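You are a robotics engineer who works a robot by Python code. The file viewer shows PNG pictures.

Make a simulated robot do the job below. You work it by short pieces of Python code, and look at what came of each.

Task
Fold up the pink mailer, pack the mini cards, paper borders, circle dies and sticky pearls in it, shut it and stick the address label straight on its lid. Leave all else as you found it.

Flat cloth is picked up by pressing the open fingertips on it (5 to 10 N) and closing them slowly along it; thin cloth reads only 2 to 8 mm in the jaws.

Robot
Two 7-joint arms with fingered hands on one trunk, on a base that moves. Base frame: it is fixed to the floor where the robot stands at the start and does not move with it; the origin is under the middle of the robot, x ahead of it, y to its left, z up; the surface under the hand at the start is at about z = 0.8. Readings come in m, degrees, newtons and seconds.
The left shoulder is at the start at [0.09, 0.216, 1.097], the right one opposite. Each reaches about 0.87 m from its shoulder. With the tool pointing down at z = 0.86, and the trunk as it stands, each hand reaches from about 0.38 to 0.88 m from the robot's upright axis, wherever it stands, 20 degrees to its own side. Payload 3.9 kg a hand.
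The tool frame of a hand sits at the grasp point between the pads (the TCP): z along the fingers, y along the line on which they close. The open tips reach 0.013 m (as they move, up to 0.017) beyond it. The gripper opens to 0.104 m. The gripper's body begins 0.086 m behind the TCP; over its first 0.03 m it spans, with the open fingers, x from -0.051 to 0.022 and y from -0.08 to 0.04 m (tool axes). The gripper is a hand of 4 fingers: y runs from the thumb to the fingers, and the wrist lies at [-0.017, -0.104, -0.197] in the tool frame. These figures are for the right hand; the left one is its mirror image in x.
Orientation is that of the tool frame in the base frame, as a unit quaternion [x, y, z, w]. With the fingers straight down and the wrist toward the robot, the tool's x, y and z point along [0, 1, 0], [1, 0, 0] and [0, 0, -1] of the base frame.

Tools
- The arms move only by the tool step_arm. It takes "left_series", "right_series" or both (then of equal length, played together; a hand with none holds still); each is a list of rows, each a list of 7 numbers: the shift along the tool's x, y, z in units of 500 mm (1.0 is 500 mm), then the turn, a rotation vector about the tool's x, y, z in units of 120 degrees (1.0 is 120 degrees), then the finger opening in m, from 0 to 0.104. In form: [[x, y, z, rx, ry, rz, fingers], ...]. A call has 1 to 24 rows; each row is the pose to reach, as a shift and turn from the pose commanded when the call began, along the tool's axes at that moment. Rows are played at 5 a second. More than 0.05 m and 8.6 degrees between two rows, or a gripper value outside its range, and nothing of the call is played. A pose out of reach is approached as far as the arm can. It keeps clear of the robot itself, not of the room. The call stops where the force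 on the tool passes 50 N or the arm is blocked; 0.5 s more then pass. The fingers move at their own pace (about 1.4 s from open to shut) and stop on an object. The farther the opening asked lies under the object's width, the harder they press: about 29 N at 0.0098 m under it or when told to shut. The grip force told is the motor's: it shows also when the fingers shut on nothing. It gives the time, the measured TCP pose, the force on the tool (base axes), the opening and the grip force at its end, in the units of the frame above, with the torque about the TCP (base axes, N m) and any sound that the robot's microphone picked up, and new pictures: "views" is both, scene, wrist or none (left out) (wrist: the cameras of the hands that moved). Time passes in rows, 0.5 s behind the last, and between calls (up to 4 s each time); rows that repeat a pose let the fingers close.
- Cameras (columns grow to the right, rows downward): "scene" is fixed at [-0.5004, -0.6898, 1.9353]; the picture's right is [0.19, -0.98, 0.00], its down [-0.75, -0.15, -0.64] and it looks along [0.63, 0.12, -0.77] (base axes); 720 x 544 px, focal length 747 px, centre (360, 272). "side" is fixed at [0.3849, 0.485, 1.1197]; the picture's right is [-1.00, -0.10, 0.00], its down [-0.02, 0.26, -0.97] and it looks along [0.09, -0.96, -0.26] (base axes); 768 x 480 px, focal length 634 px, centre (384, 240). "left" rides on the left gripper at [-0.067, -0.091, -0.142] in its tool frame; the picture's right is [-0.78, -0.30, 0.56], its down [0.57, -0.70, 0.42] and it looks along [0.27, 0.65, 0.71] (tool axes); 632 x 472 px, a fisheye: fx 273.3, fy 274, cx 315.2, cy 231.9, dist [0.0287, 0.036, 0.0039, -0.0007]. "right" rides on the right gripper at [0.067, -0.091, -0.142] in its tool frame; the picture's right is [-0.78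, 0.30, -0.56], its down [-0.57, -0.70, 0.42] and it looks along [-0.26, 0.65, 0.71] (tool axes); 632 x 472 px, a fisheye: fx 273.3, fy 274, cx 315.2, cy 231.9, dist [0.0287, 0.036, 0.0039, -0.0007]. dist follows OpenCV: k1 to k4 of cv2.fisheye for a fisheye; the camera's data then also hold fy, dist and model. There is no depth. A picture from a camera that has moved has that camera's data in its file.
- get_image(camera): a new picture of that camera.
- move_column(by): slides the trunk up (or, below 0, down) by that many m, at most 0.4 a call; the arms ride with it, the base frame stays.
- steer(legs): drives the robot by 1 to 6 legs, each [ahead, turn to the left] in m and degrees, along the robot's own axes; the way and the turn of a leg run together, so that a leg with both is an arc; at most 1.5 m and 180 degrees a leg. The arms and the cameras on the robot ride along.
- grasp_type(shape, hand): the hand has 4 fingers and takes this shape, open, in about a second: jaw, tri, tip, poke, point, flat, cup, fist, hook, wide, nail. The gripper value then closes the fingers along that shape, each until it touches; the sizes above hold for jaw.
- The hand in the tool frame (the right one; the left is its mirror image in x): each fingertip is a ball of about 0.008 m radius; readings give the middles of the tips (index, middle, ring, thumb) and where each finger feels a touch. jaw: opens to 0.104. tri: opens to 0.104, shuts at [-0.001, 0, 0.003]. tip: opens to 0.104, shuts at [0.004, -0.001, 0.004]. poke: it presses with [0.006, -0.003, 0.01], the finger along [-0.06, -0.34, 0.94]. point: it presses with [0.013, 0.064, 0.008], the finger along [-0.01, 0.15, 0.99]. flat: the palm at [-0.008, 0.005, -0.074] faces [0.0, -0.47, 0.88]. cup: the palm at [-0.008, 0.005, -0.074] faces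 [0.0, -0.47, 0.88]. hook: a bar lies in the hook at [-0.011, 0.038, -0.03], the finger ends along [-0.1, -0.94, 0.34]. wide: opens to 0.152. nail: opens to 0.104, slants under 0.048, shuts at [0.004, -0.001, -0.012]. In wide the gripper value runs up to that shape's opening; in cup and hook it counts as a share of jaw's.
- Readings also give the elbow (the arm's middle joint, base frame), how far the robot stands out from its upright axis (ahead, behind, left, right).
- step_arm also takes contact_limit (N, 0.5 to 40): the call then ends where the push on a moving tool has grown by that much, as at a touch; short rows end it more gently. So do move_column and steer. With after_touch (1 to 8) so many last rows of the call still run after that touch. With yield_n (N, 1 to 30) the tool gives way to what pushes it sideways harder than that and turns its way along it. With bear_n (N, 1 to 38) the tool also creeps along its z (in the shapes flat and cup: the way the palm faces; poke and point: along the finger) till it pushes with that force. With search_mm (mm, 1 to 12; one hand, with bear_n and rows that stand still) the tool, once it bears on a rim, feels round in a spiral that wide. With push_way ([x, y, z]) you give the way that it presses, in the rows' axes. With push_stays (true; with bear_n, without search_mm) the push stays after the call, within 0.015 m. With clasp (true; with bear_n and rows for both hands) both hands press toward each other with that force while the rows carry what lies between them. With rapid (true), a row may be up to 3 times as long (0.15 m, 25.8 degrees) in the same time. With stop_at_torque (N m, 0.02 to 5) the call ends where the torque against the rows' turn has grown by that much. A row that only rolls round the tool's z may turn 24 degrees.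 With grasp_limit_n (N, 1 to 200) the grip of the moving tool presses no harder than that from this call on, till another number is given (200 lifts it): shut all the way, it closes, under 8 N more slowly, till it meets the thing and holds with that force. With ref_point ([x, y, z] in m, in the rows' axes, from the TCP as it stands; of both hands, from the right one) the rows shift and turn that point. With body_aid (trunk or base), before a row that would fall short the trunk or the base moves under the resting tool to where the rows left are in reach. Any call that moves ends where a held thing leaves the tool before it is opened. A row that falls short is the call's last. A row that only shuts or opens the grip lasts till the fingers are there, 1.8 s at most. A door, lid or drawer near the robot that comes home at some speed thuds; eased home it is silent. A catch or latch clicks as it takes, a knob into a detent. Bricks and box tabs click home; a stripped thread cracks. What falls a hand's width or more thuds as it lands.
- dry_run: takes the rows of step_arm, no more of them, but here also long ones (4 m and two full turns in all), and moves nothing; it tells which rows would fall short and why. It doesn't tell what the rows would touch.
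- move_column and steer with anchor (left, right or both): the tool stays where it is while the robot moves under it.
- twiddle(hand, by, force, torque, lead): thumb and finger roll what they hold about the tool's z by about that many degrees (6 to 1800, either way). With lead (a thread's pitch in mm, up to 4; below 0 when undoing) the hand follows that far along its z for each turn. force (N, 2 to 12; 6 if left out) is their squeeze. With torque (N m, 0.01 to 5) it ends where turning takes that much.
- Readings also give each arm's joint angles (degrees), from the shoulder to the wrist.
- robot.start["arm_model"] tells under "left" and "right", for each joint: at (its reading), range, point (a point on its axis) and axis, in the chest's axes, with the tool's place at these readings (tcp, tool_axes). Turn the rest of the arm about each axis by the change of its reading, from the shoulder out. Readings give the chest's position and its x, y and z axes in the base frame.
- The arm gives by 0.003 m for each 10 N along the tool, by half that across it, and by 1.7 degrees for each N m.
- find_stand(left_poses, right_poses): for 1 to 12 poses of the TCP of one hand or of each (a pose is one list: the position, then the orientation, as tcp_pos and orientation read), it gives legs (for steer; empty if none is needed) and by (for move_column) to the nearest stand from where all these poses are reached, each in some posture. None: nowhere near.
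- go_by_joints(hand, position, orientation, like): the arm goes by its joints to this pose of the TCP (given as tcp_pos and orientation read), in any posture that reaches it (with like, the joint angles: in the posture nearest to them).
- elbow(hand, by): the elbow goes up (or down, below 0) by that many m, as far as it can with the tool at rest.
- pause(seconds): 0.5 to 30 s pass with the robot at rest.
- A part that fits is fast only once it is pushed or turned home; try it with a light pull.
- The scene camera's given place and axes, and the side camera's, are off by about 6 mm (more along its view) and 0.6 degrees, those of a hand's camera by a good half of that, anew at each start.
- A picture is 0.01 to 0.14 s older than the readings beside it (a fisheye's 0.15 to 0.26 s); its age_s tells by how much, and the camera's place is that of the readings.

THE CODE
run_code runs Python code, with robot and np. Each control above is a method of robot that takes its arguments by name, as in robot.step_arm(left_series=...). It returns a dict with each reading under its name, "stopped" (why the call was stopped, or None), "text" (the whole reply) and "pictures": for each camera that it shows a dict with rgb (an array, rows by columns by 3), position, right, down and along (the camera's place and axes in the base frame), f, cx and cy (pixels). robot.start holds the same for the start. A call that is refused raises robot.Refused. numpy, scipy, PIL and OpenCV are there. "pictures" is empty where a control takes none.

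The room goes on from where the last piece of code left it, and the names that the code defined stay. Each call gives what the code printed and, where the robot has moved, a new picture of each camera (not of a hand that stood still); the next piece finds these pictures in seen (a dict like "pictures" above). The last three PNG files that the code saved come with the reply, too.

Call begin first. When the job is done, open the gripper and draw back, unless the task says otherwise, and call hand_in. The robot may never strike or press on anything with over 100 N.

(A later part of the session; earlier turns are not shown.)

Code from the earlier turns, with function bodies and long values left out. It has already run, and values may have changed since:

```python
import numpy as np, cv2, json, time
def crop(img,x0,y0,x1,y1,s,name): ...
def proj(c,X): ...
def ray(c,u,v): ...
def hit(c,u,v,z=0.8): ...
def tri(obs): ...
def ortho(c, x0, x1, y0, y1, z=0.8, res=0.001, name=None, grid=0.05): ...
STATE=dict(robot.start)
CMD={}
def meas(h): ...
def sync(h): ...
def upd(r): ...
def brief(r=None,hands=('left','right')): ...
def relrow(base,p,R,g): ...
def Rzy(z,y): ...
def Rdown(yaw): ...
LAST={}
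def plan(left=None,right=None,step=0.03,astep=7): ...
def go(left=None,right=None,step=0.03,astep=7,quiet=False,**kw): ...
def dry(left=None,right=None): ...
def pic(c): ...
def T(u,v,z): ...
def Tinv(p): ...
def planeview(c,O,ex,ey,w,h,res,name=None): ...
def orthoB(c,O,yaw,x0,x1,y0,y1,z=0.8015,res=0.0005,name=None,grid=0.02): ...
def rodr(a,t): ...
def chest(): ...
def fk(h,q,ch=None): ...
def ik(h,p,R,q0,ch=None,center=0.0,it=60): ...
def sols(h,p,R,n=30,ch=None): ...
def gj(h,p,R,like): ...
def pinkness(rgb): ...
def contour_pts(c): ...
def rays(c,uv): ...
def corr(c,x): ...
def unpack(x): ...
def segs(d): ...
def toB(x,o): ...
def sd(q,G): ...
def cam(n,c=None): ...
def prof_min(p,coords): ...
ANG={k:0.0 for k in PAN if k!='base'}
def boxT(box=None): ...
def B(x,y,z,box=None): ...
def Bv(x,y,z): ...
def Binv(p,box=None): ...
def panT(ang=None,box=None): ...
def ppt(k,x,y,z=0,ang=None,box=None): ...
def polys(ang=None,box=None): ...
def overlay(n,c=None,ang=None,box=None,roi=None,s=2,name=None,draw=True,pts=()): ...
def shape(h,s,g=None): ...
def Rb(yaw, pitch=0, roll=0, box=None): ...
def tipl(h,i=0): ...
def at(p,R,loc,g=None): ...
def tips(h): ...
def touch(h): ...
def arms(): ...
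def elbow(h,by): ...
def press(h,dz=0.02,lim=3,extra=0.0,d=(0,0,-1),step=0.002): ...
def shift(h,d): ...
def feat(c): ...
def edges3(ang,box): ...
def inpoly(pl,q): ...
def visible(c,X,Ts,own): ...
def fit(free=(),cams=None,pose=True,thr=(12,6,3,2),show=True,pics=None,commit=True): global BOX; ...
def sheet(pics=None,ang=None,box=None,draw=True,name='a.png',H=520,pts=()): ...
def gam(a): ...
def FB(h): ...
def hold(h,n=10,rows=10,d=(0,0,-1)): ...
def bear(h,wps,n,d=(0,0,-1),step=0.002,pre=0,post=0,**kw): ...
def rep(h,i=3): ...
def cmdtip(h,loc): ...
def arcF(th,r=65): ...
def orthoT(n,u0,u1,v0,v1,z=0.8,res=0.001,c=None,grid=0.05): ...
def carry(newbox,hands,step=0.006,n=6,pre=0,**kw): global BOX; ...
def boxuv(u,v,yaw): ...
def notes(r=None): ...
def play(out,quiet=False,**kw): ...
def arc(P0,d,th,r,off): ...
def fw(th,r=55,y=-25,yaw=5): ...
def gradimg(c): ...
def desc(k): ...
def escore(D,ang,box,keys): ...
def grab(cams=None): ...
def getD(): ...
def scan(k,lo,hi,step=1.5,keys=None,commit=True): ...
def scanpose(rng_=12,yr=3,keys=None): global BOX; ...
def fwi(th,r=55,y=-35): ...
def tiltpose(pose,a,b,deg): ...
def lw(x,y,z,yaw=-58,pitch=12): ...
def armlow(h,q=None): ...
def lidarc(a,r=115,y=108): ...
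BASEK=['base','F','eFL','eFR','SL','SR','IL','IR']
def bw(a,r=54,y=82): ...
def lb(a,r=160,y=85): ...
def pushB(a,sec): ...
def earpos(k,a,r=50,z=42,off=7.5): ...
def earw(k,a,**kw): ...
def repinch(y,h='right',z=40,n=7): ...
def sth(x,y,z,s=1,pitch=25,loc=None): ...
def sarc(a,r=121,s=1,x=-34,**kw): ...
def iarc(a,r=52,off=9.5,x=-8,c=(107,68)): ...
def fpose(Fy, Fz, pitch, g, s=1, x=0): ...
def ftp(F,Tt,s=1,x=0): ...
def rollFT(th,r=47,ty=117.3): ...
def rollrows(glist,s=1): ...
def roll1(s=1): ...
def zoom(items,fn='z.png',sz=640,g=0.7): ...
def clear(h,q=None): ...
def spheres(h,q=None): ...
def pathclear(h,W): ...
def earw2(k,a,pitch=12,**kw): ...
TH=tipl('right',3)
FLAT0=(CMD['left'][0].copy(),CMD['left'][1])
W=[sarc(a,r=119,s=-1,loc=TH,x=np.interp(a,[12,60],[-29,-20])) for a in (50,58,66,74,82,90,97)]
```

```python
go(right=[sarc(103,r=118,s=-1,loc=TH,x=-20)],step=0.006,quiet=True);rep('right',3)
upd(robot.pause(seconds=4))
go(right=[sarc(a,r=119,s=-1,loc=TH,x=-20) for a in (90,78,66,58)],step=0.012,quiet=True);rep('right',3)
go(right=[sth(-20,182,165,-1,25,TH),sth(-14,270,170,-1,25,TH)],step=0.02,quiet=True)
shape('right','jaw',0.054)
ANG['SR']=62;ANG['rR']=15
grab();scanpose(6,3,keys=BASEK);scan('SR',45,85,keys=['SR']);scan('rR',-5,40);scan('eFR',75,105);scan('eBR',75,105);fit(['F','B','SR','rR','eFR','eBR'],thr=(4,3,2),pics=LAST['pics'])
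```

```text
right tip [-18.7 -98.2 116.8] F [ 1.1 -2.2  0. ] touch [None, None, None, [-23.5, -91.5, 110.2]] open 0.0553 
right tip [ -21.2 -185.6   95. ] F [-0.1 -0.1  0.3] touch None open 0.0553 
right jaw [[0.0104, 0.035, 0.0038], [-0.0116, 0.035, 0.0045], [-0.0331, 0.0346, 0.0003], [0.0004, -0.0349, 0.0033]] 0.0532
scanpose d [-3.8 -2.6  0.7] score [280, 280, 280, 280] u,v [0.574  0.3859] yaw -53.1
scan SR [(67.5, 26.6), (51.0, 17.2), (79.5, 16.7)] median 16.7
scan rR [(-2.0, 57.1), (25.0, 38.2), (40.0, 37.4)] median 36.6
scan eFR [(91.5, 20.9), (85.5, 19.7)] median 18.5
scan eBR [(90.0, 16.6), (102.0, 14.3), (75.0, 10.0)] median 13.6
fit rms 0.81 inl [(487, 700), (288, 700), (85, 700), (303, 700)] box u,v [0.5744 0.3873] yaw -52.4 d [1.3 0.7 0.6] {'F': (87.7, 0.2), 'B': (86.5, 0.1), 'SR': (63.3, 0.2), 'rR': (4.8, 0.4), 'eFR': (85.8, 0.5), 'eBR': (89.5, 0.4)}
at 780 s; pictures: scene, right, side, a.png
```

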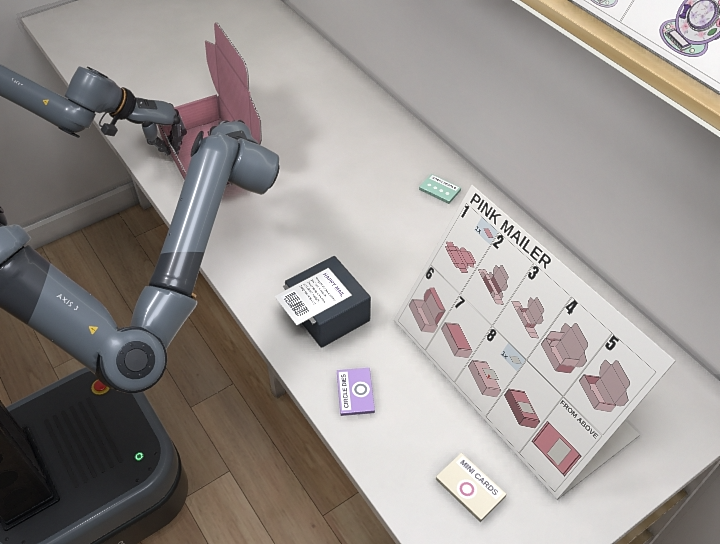

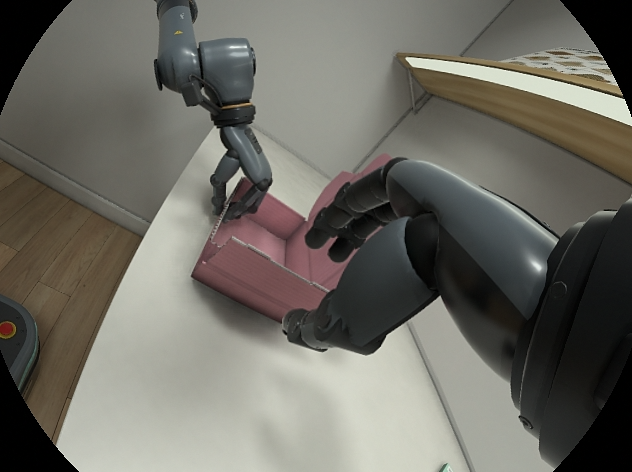

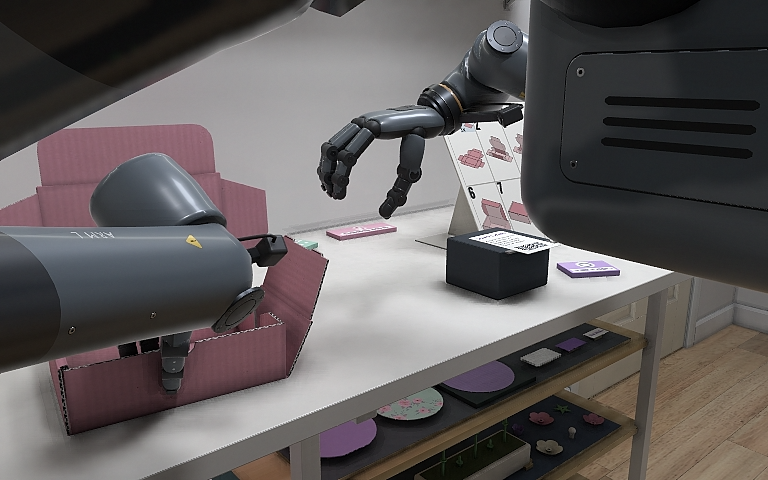

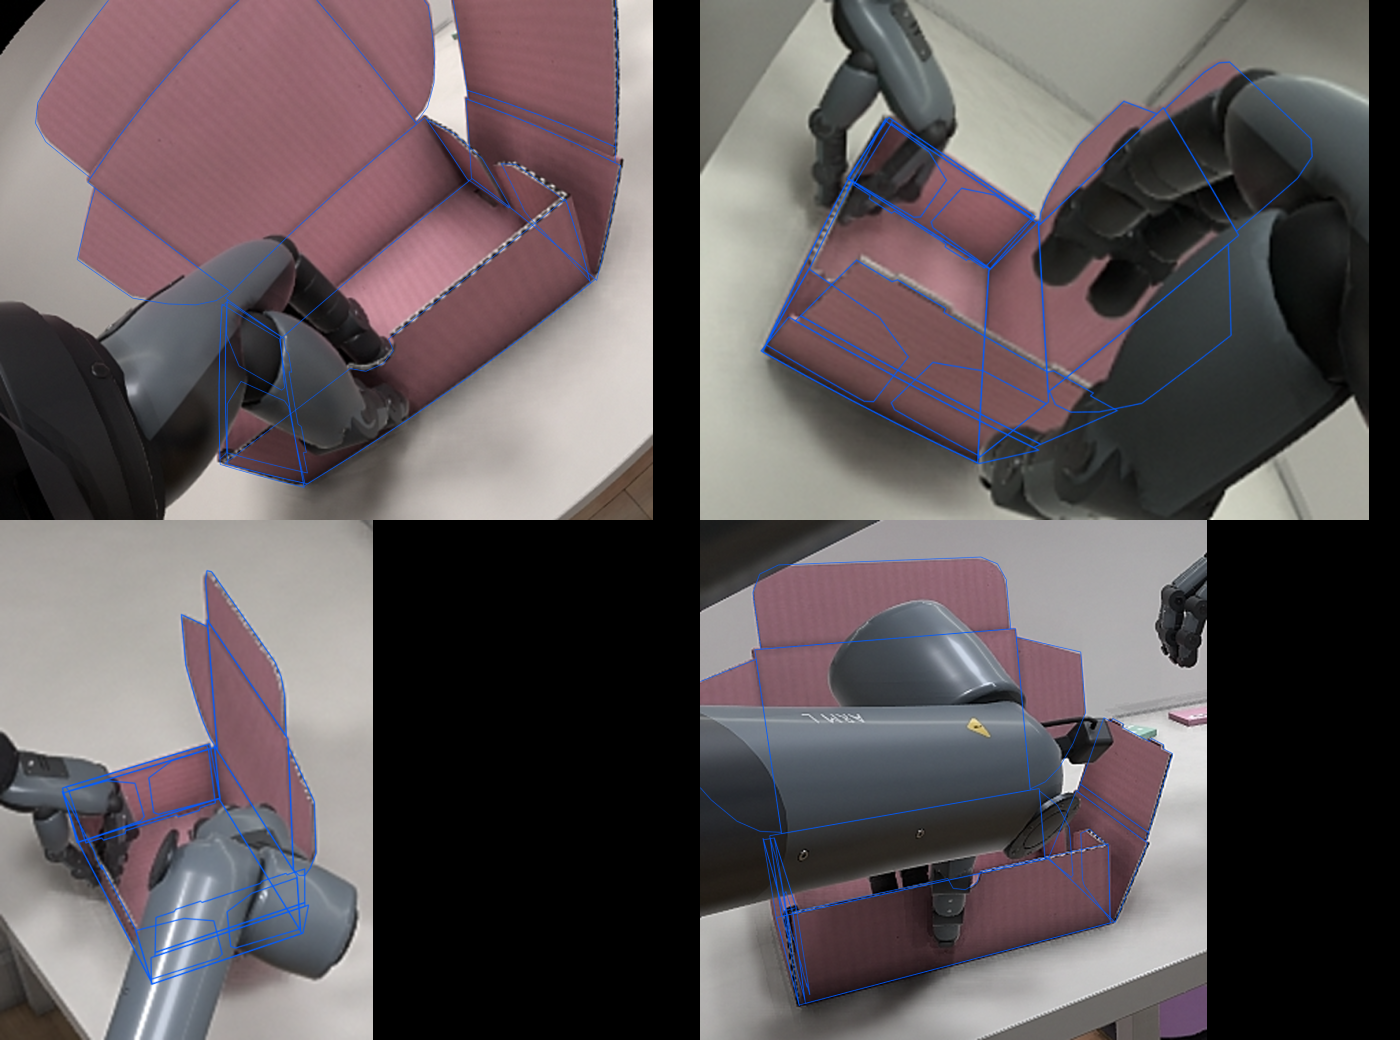

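```python
W=[fpose(190,135,20,0.054,-1),fpose(182,106,20,0.054,-1)]
go(right=W,step=0.015,quiet=True);rep('right',1);print(clear('right'))
W=[]
for a in (62,72,80,88,94,100):
    q=arc((0,108.6,1),(0,1),a,118,8);W.append(fpose(q[1],q[2],20,0.054,-1))
go(right=W,step=0.008,quiet=True);rep('right',1)
W=[]
for th in (120,130,140,150,160,170,180):
    c=(np.interp(th,[110,180],[104,100]),np.interp(th,[110,180],[70,67]))
    q=arc((0,c[0],c[1]),(0,1),th,47,7.5);W.append(fpose(q[1],q[2],20,0.054,-1))
go(right=W,step=0.008,quiet=True,contact_limit=12);rep('right',1);print(tips('right'),FB('left'),clear('right'))
ANG['SR']=88;ANG['rR']=70;ANG['IR']=26
grab();scan('SR',82,100,keys=['SR']);scan('IR',0,60);fit(['SR','rR','IR'],thr=(4,3,2),pics=LAST['pics'])
```

```text
right tip [  -1.  -180.6  104.1] F [-0.3 -0.1 -0.1] touch None open 0.0535 
{'disp': 0.12, 'sheet': 0.231, 'table': 0.147, 'wall': 0.443}
right tip [ -1.7 -99.3 121.4] F [-0.5 -0.9  0.3] touch [None, [-2.2, -83.1, 132.5], None, None] open 0.0536 
right tip [ -0.4 -55.9  76. ] F [ 0.2 -0.8  2.9] touch [None, [-0.1, -55.4, 68.1], None, None] open 0.0545 
[[ -21.9  -57.3   76. ]
 [  -0.4  -55.9   76. ]
 [  21.1  -59.    79.7]
 [ -11.8 -125.    52.5]] [0.4 1.3 9.6] {'disp': 0.129, 'sheet': 0.314, 'table': 0.117, 'wall': 0.422}
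scan SR [(89.5, 56.5)] median 36.7
scan IR [(22.5, 38.5), (0.0, 23.4), (54.0, 17.6)] median 25.2
fit rms 0.92 inl [(450, 700), (391, 700), (89, 700), (264, 700)] box u,v [0.5745 0.3883] yaw -52.5 d [ 0.7  0.7 -0.1] {'SR': (87.5, 0.1), 'rR': (62.1, 2.4), 'IR': (32.4, 2.7)}
at 789 s; pictures: scene, right, side, a.png
```

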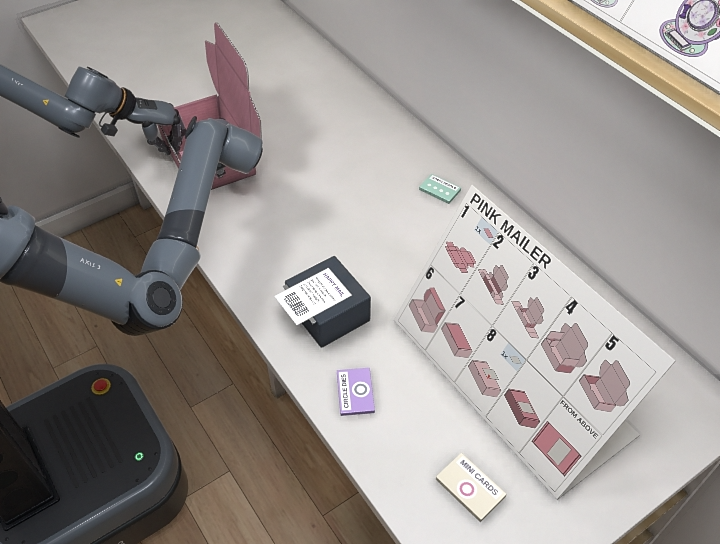

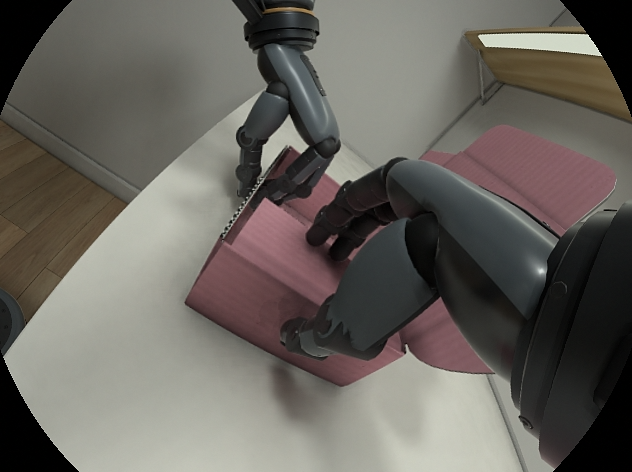

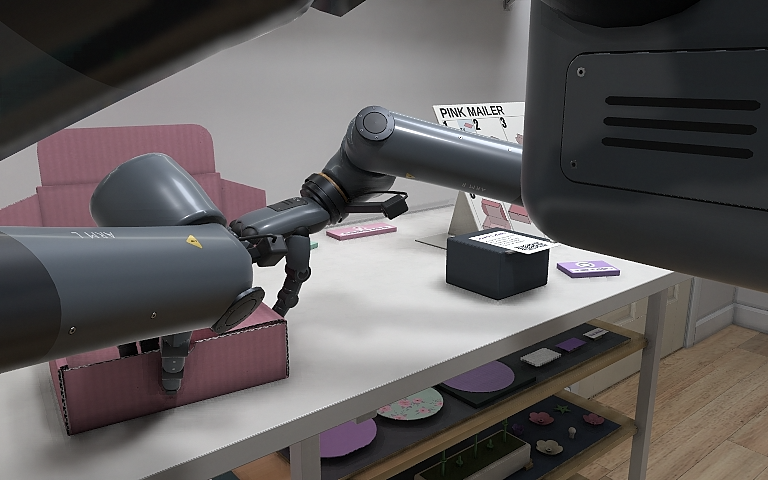

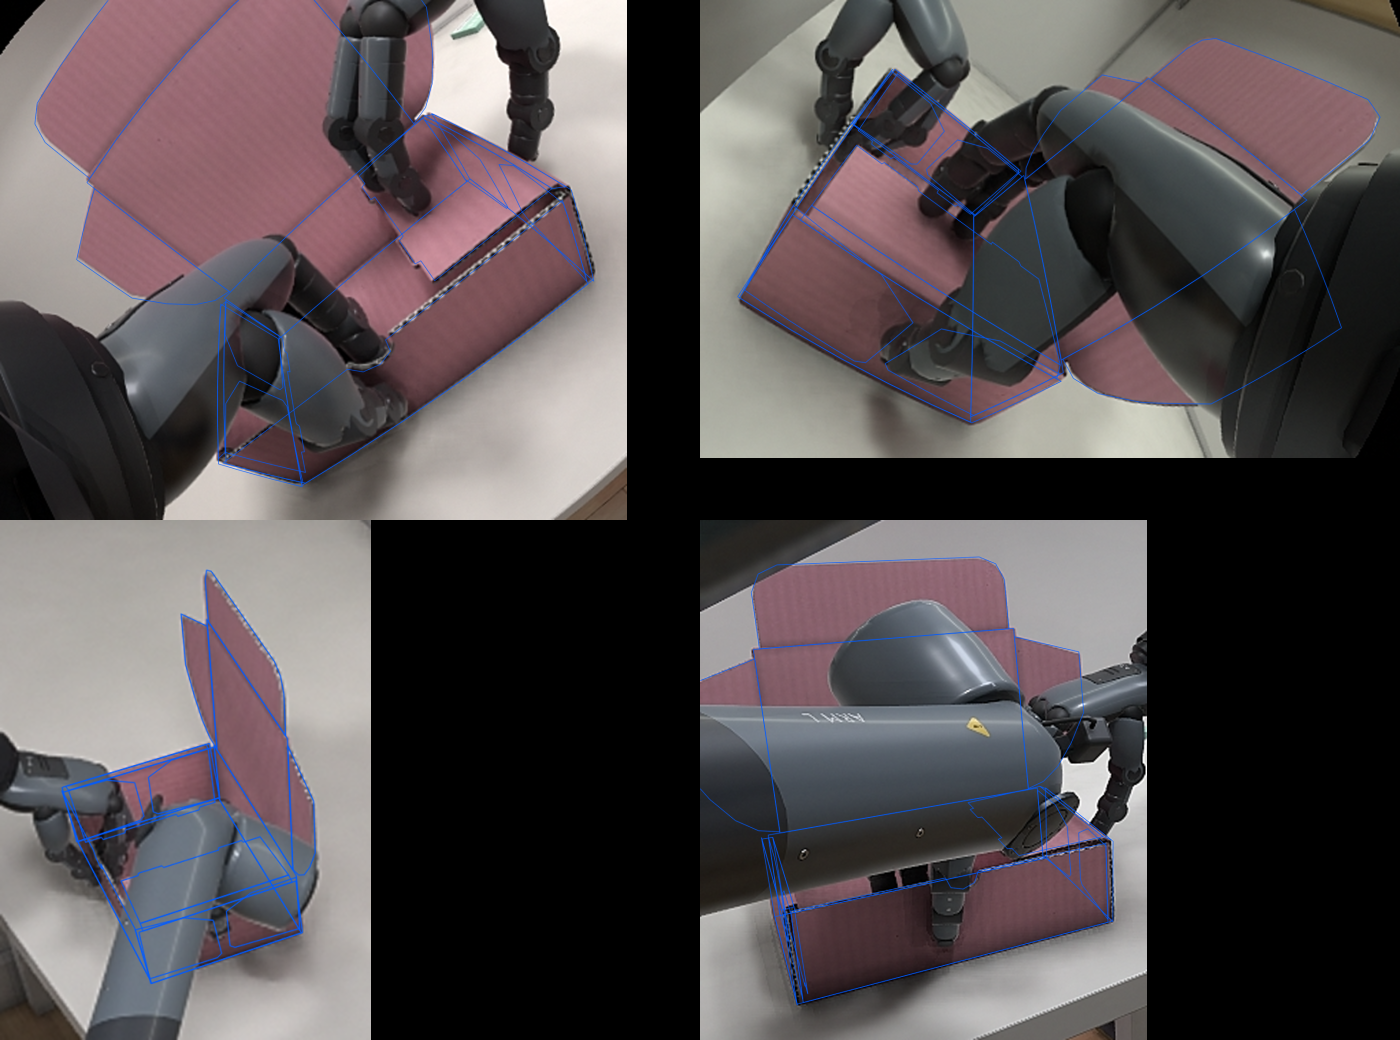

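```python
sync('right');CMD['right']=(CMD['right'][0]-[0,0,0.0007],CMD['right'][1])
go(right=roll1(-1),step=0.02,quiet=True,grasp_limit_n=15);rep('right',1);print(tips('right'))
W=rollrows([0.045,0.041,0.037,0.033,0.029,0.025],-1)
go(right=W,step=0.02,quiet=True);rep('right',1);print(tips('right'),FB('left'),STATE['right_grip_force'])
ANG['SR']=88;ANG['rR']=90;ANG['IR']=62
grab();fit(['SR','rR','IR'],thr=(4,3,2),pics=LAST['pics'])
```

```text
right tip [ -0.9 -52.5  57.3] F [ 0.1 -0.8  1.8] touch [[-22.2, -57.2, 49.7], [0.2, -51.5, 48.1], None, [-12.1, -110.4, 40.9]] open 0.0491 
[[ -22.3  -55.2   56.3]
 [  -0.9  -52.5   57.3]
 [  20.   -59.5   58.4]
 [ -11.8 -117.1   40.8]]
g 0.045 th 206 [55.5 52.5] [117.3  38.1]
g 0.041 th 216 [58.7 44.6] [117.3  34.5]
g 0.037 th 224 [62.2 38.7] [117.3  32. ]
g 0.033 th 231 [65.9 34.1] [117.3  30.2]
g 0.029 th 238 [69.8 30.3] [117.3  28.6]
g 0.025 th 244 [73.8 27.1] [117.3  27. ]
right tip [ -1.7 -68.9  27.4] F [ 0.4 -2.9  4.5] touch [[-22.1, -76.6, 23.8], None, None, [-12.0, -110.1, 28.2]] open 0.0338 
[[ -20.9  -70.7   26.9]
 [  -1.7  -68.9   27.4]
 [  17.6  -71.2   31. ]
 [ -11.9 -117.2   29.1]] [-0.5  2.4  9.4] 9.9
fit rms 0.87 inl [(401, 700), (388, 581), (90, 700), (272, 700)] box u,v [0.575  0.3868] yaw -52.5 d [-0.7 -1.4  0. ] {'SR': (87.7, 0.1), 'rR': (70.1, 5.5), 'IR': (62.0, 33.3)}
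at 792 s; pictures: scene, right, side, a.png
```

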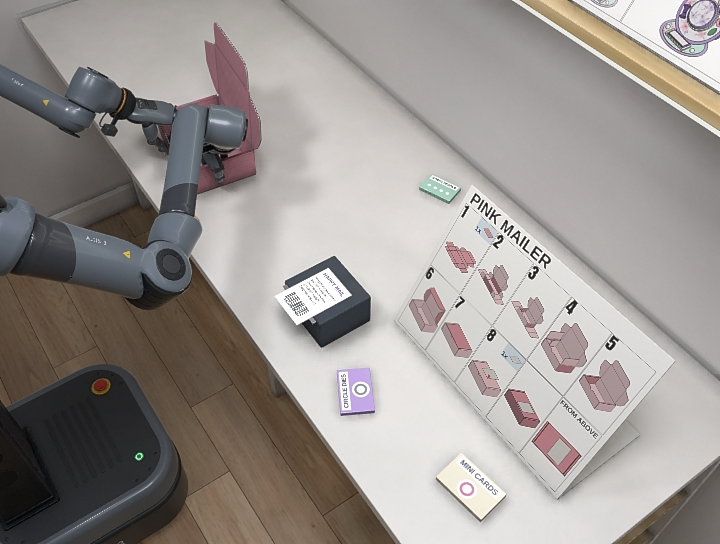

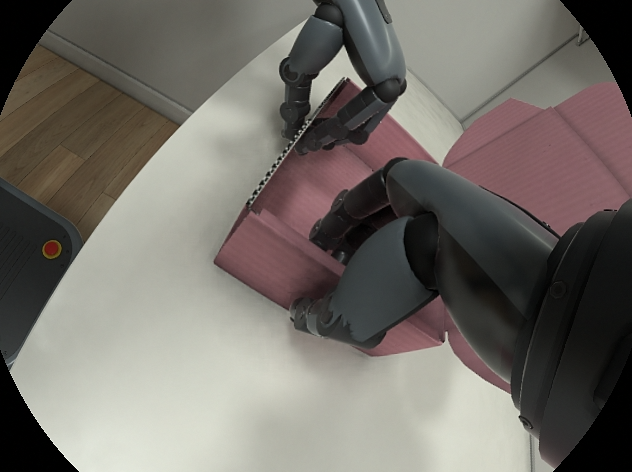

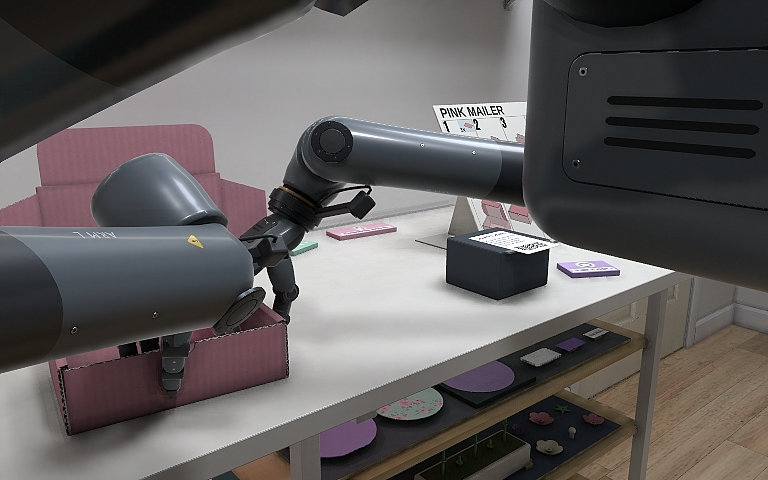

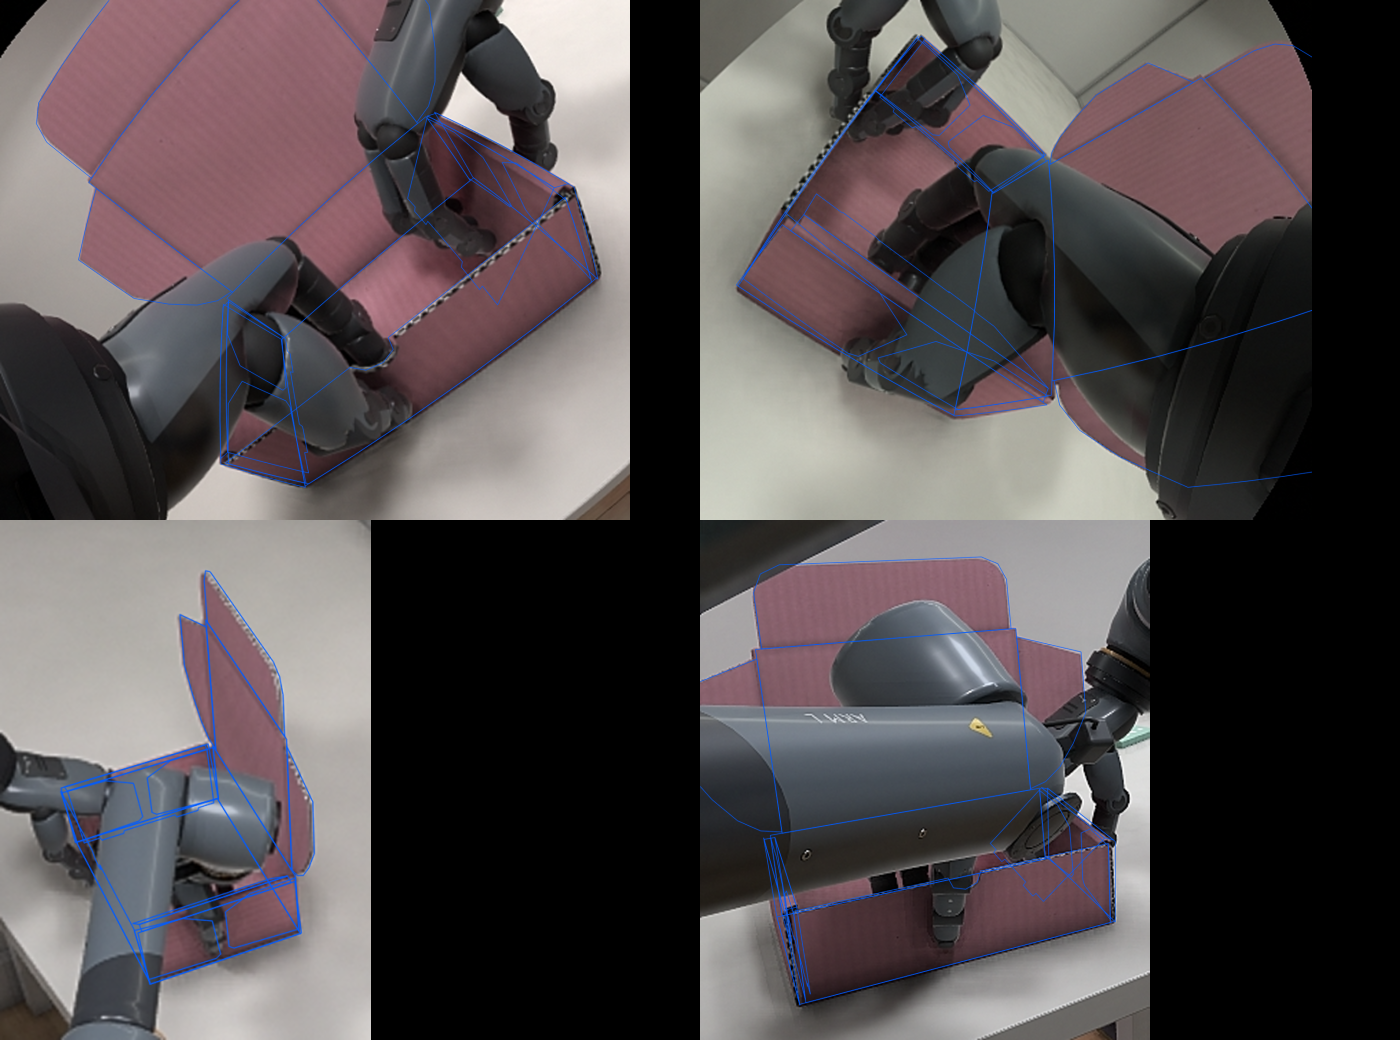

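```python
W=[ftp((fy,26.5),(117.0,27.5),-1) for fy in (77.5,81.5,85.5,89.5,93.5)]
go(right=W,step=0.02,quiet=True,grasp_limit_n=30);rep('right',1);print(tips('right'),FB('left'),STATE['right_grip_force'])
r=go(right=[(None,None,0.0)]*4,quiet=True);rep('right',1);print(tips('right'),FB('left'),STATE['right_grip_force'])
```

```text
right tip [ -1.2 -80.6  26.3] F [-1.1  5.1  1.3] touch [[-21.4, -86.3, 25.3], [-0.7, -85.5, 23.0], [17.7, -88.1, 28.5], [-11.7, -109.7, 29.3]] open 0.0191 
[[ -21.3  -82.    26.1]
 [  -1.2  -80.6   26.3]
 [  17.9  -81.6   28.8]
 [ -12.  -115.2   29.5]] [ 0.3 -1.1  9.5] 27.9
right tip [ -0.7 -92.8  26. ] F [-0.9 -3.3 -0.4] touch [[-20.0, -98.3, 25.4], [-0.3, -98.0, 27.1], [18.9, -96.9, 30.7], [-11.0, -107.3, 29.3]] open 0.0107 
[[ -19.9  -92.9   26.3]
 [  -0.7  -92.8   26. ]
 [  19.5  -91.4   29.3]
 [ -11.  -113.3   29.1]] [ 0.5  1.4 10.2] 29.1
at 795 s; pictures: scene, right, side
```

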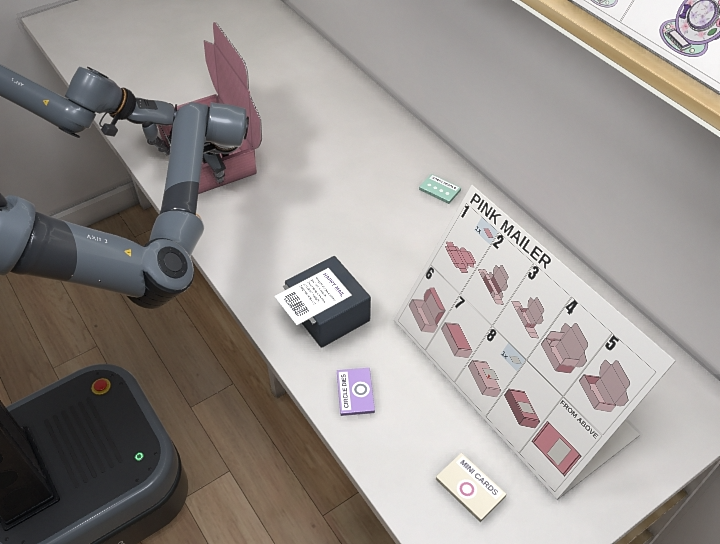

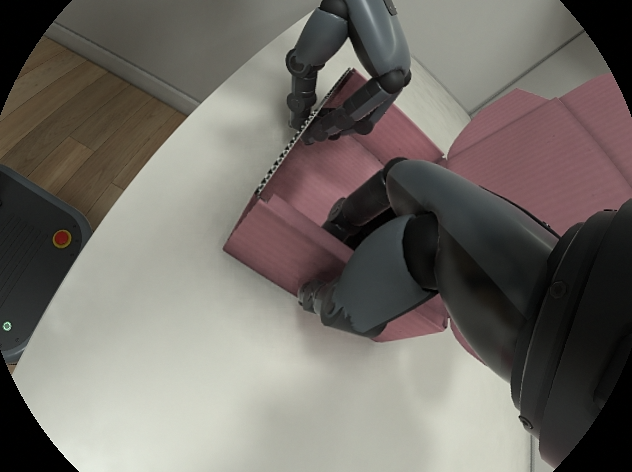

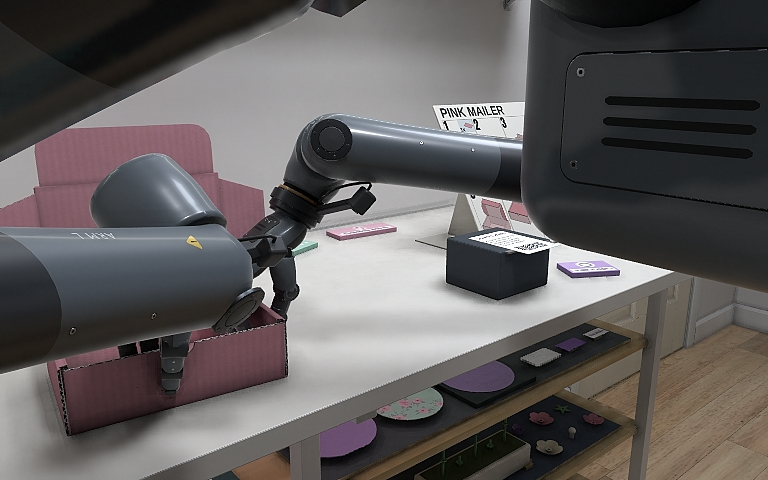

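```python
r=go(right=[shift('right',(0,0,-0.003))]*4,step=0.002,quiet=True);rep('right',1)
r=upd(robot.pause(seconds=3));print(notes(r))
go(right=[shift('right',(0,0,0.002))],step=0.002,quiet=True)
r=go(right=[(None,None,g) for g in (0.016,0.022,0.03,0.04,0.05)],quiet=True);rep('right',1)
p,R=CMD['right']
go(right=[(p+boxT()[:3,:3]@np.array([0,0.003,0.085]),R)],step=0.015,quiet=True)
ANG['SR']=89;ANG['rR']=90;ANG['IR']=90;ANG['eFR']=ANG['eBR']=90
grab();scanpose(6,3,keys=BASEK);fit(['SR','rR','IR','F','B'],thr=(4,3,2),pics=LAST['pics'])
zoom([('left',B(-70,-100,55),30),('left',B(30,-90,25),60),('right',B(0,100,20),60),('side',B(-70,-100,50),40)])
```

```text
right tip [ -1.  -92.9  26.7] F [-1.6 -3.8  4. ] touch [[-19.9, -98.7, 26.1], [-0.9, -97.9, 26.4], [19.7, -97.0, 29.9], [-12.1, -108.3, 27.8]] open 0.0107 
[]
right tip [ -0.  -71.5  21.4] F [0.  0.2 0.3] touch None open 0.0486 
scanpose d [0.4 1.4 0.7] score [270, 270, 270, 270] u,v [0.5743 0.3881] yaw -51.7
fit rms 0.80 inl [(458, 700), (274, 700), (73, 700), (244, 700)] box u,v [0.5772 0.3889] yaw -51.8 d [ 2.6 -1.4 -0.1] {'SR': (86.6, 0.1), 'rR': (59.2, 2.6), 'IR': (122.4, 2.4), 'F': (85.8, 0.2), 'B': (87.5, 0.1)}
at 804 s; pictures: scene, right, side, a.png, z.png
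```

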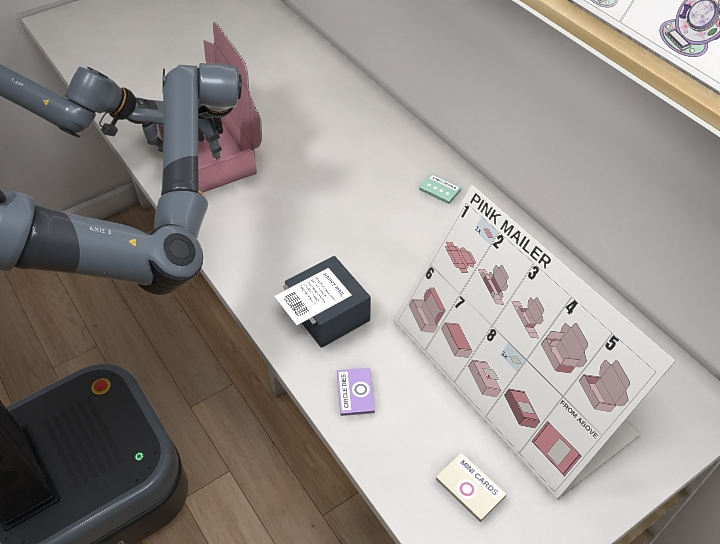

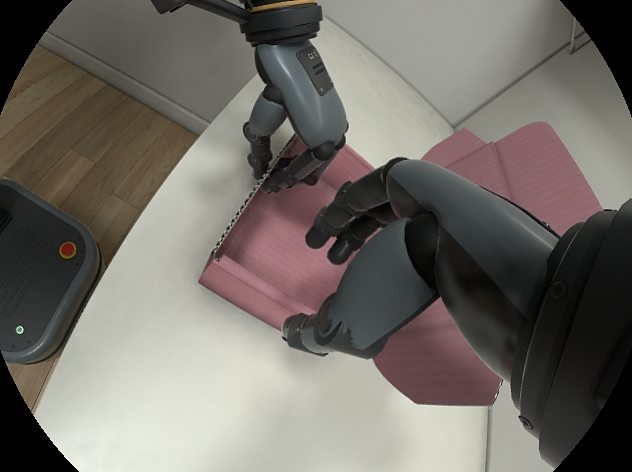

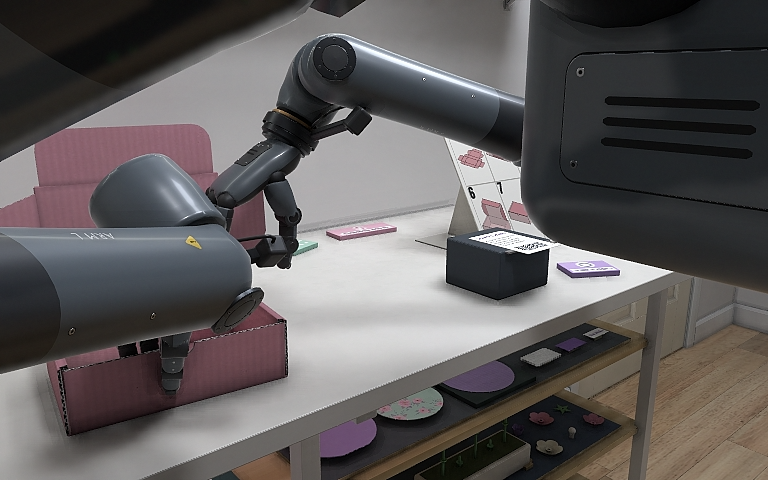

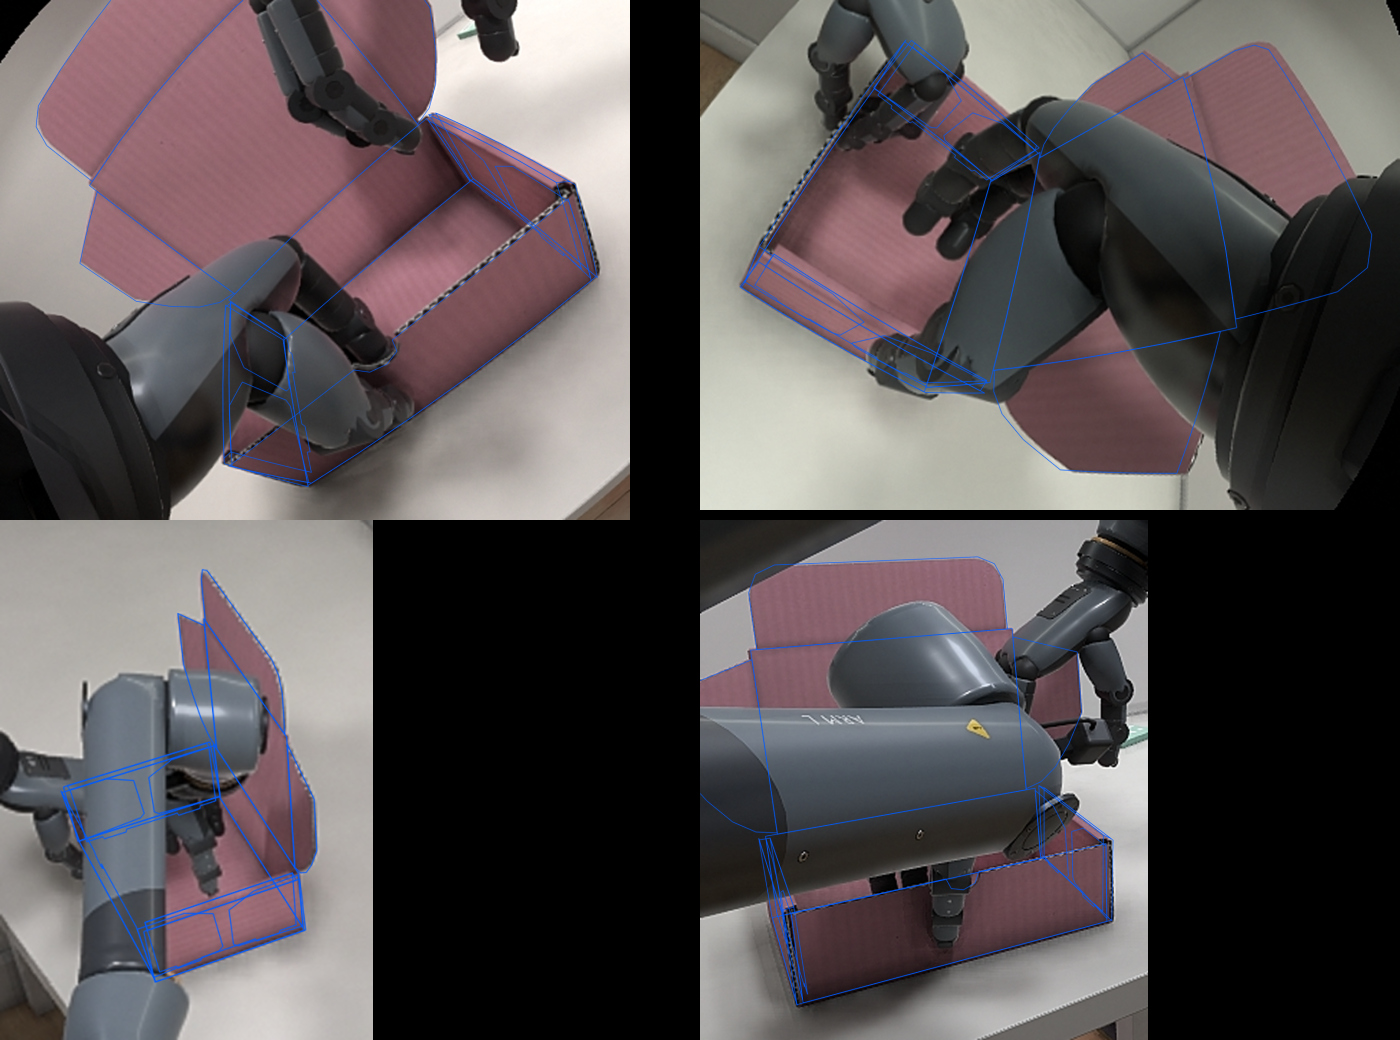

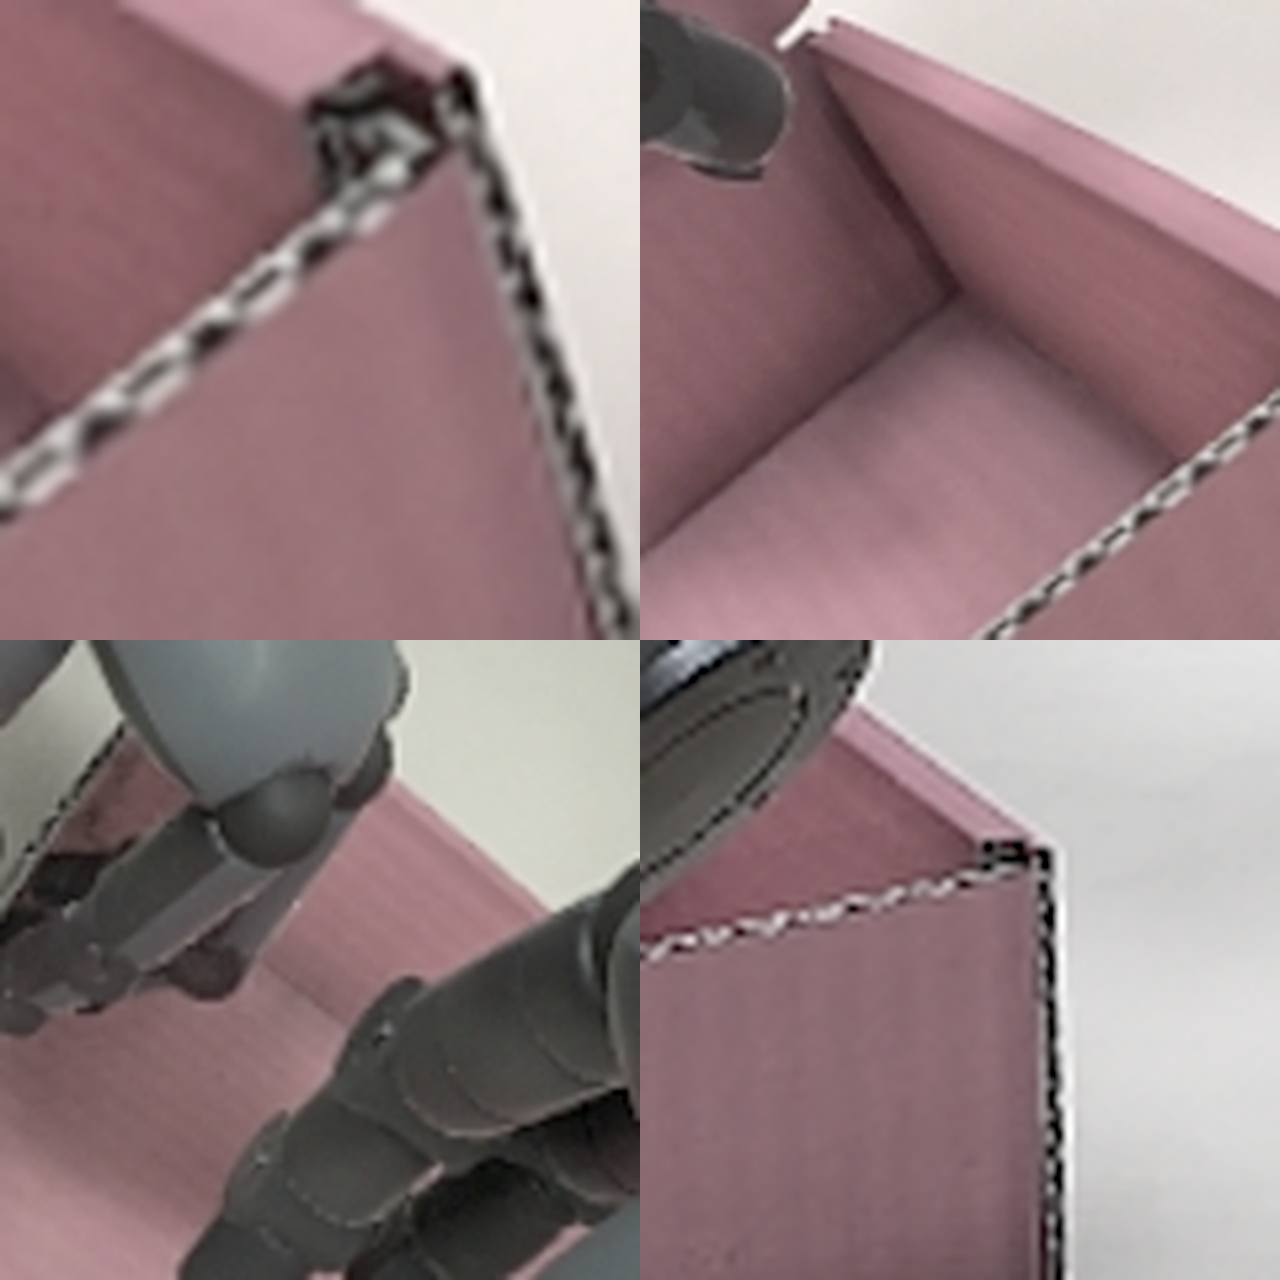

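```python
go(right=[fpose(101.5,90,5,0.05,-1)],step=0.01,quiet=True);rep('right',1)
go(right=[fpose(101.5,80,5,0.05,-1)],step=0.005,quiet=True);rep('right',1)
press('right',0.015,2);print(tips('right'))
for i in range(3):
    go(right=[shift('right',(0,0,-0.0015))]*2,step=0.002,quiet=True);rep('right',1)
    if FB('right')[2]>12: break
```

```text
right tip [  -0.1 -103.1   89.6] F [ 0.6 -0.9 -0.3] touch None open 0.0484 
right tip [  -1.6 -103.2   80.4] F [0.  0.2 0.4] touch None open 0.0484 
NOTE ['heard: click, click']
right contact F [-0.3, 0.1, 1.6] tip [ -22.7 -103.3   77.6] touch [None, [0.2, -104.2, 68.7], None, None]
[[ -22.7 -103.3   77.6]
 [  -1.2 -104.    77.3]
 [  19.8 -103.7   82.2]
 [ -11.8 -170.1   72.6]]
right tip [  -1.1 -103.3   78.1] F [1.1 0.7 2.3] touch [None, [-0.7, -103.7, 68.0], None, None] open 0.049 
right tip [  -1.  -102.    77.6] F [-0.2 -0.4  3.3] touch [None, [-1.7, -102.3, 70.2], None, None] open 0.0495 
right tip [  -1.1 -101.6   77.8] F [ 0.4 -0.7  6.3] touch [None, [-0.6, -103.2, 68.9], None, None] open 0.0497
at 810 s; pictures: scene, right, side
```

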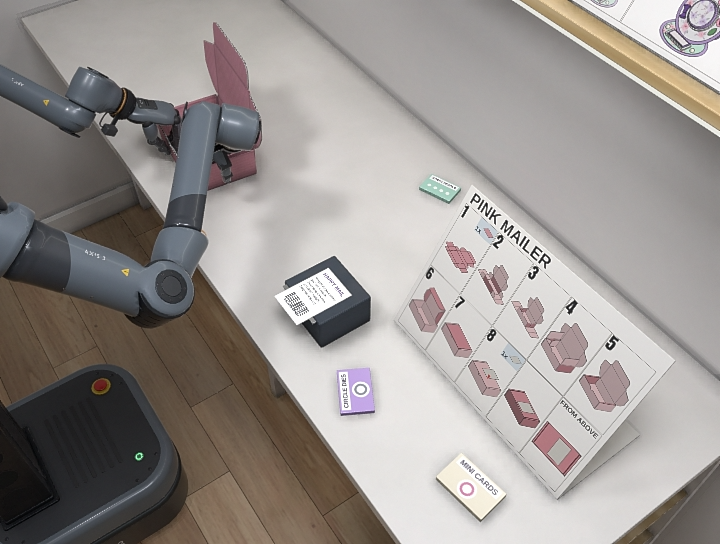

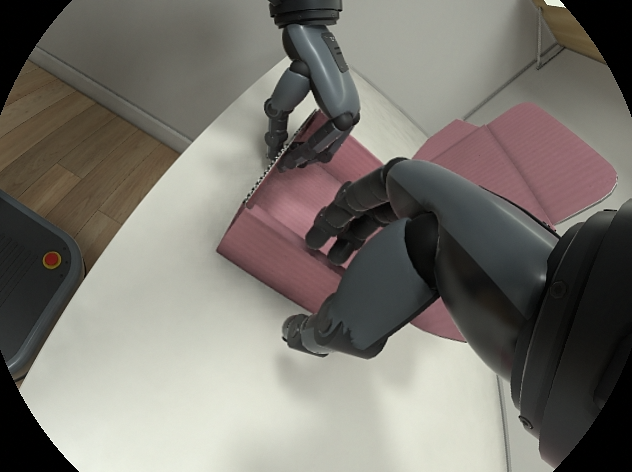

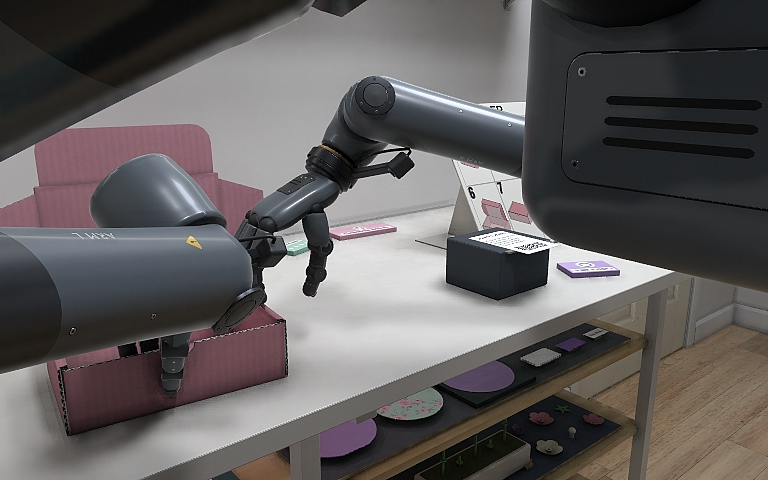

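```python
for i in range(3):
    go(right=[shift('right',(0,0,-0.0015))]*2,step=0.002,quiet=True);rep('right',1)
    if FB('right')[2]>11: break
r=upd(robot.pause(seconds=4));print(notes(r))
go(right=[shift('right',(0,0,0.012))],step=0.004,quiet=True);sync('right')
go(right=[fpose(130,130,10,0.05,-1),(B(-60,-260,200),Rb(55,10),0.05)],quiet=True)
go(left=[(None,None,g) for g in (0.01,0.025,0.035)],quiet=True)
p,R=CMD['left']
go(left=[(p+[0,0,0.09],R)],step=0.02,quiet=True)
go(left=[(B(-60,200,190),Rb(-55,10),0.05)],quiet=True)
ANG.update(SR=88,rR=80,IR=100)
grab();scanpose(6,3,keys=BASEK);fit(['SR','rR','IR','SL','rL','IL','F','B','lid','wL','wR','tuck'],thr=(4,3,2),pics=LAST['pics'])
```

```text
right tip [  -1.4 -102.3   77.8] F [-1.8 -0.2  9.3] touch [None, [-2.8, -102.1, 68.7], None, None] open 0.0493 
right tip [  -1.4 -102.1   77.7] F [-0.9 -0.  10.5] touch [None, [-2.1, -102.6, 69.5], None, None] open 0.0493 
right tip [  -1.5 -101.9   77.8] F [-1.4 -2.2 14.1] touch [None, [-2.2, -102.4, 68.3], None, None] open 0.0491 
[]
scanpose d [-2.1  2.   0.4] score [365, 365, 365, 365] u,v [0.5743 0.3888] yaw -51.4
fit rms 0.67 inl [(301, 700), (455, 700), (118, 700), (379, 700)] box u,v [0.574  0.3889] yaw -50.9 d [-0.2  0.3  0.5] {'SR': (89.3, 0.3), 'rR': (66.9, 2.8), 'IR': (123.1, 2.9), 'SL': (88.2, 0.3), 'rL': (66.9, 2.2), 'IL': (94.7, 2.4), 'F': (86.5, 0.2), 'B': (83.5, 0.5), 'lid': (2.0, 0.8), 'wL': (7.8, 0.6), 'wR': (7.6, 0.7), 'tuck': (9.3, 0.6)}
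at 824 s; pictures: scene, right, left, side, a.png
```

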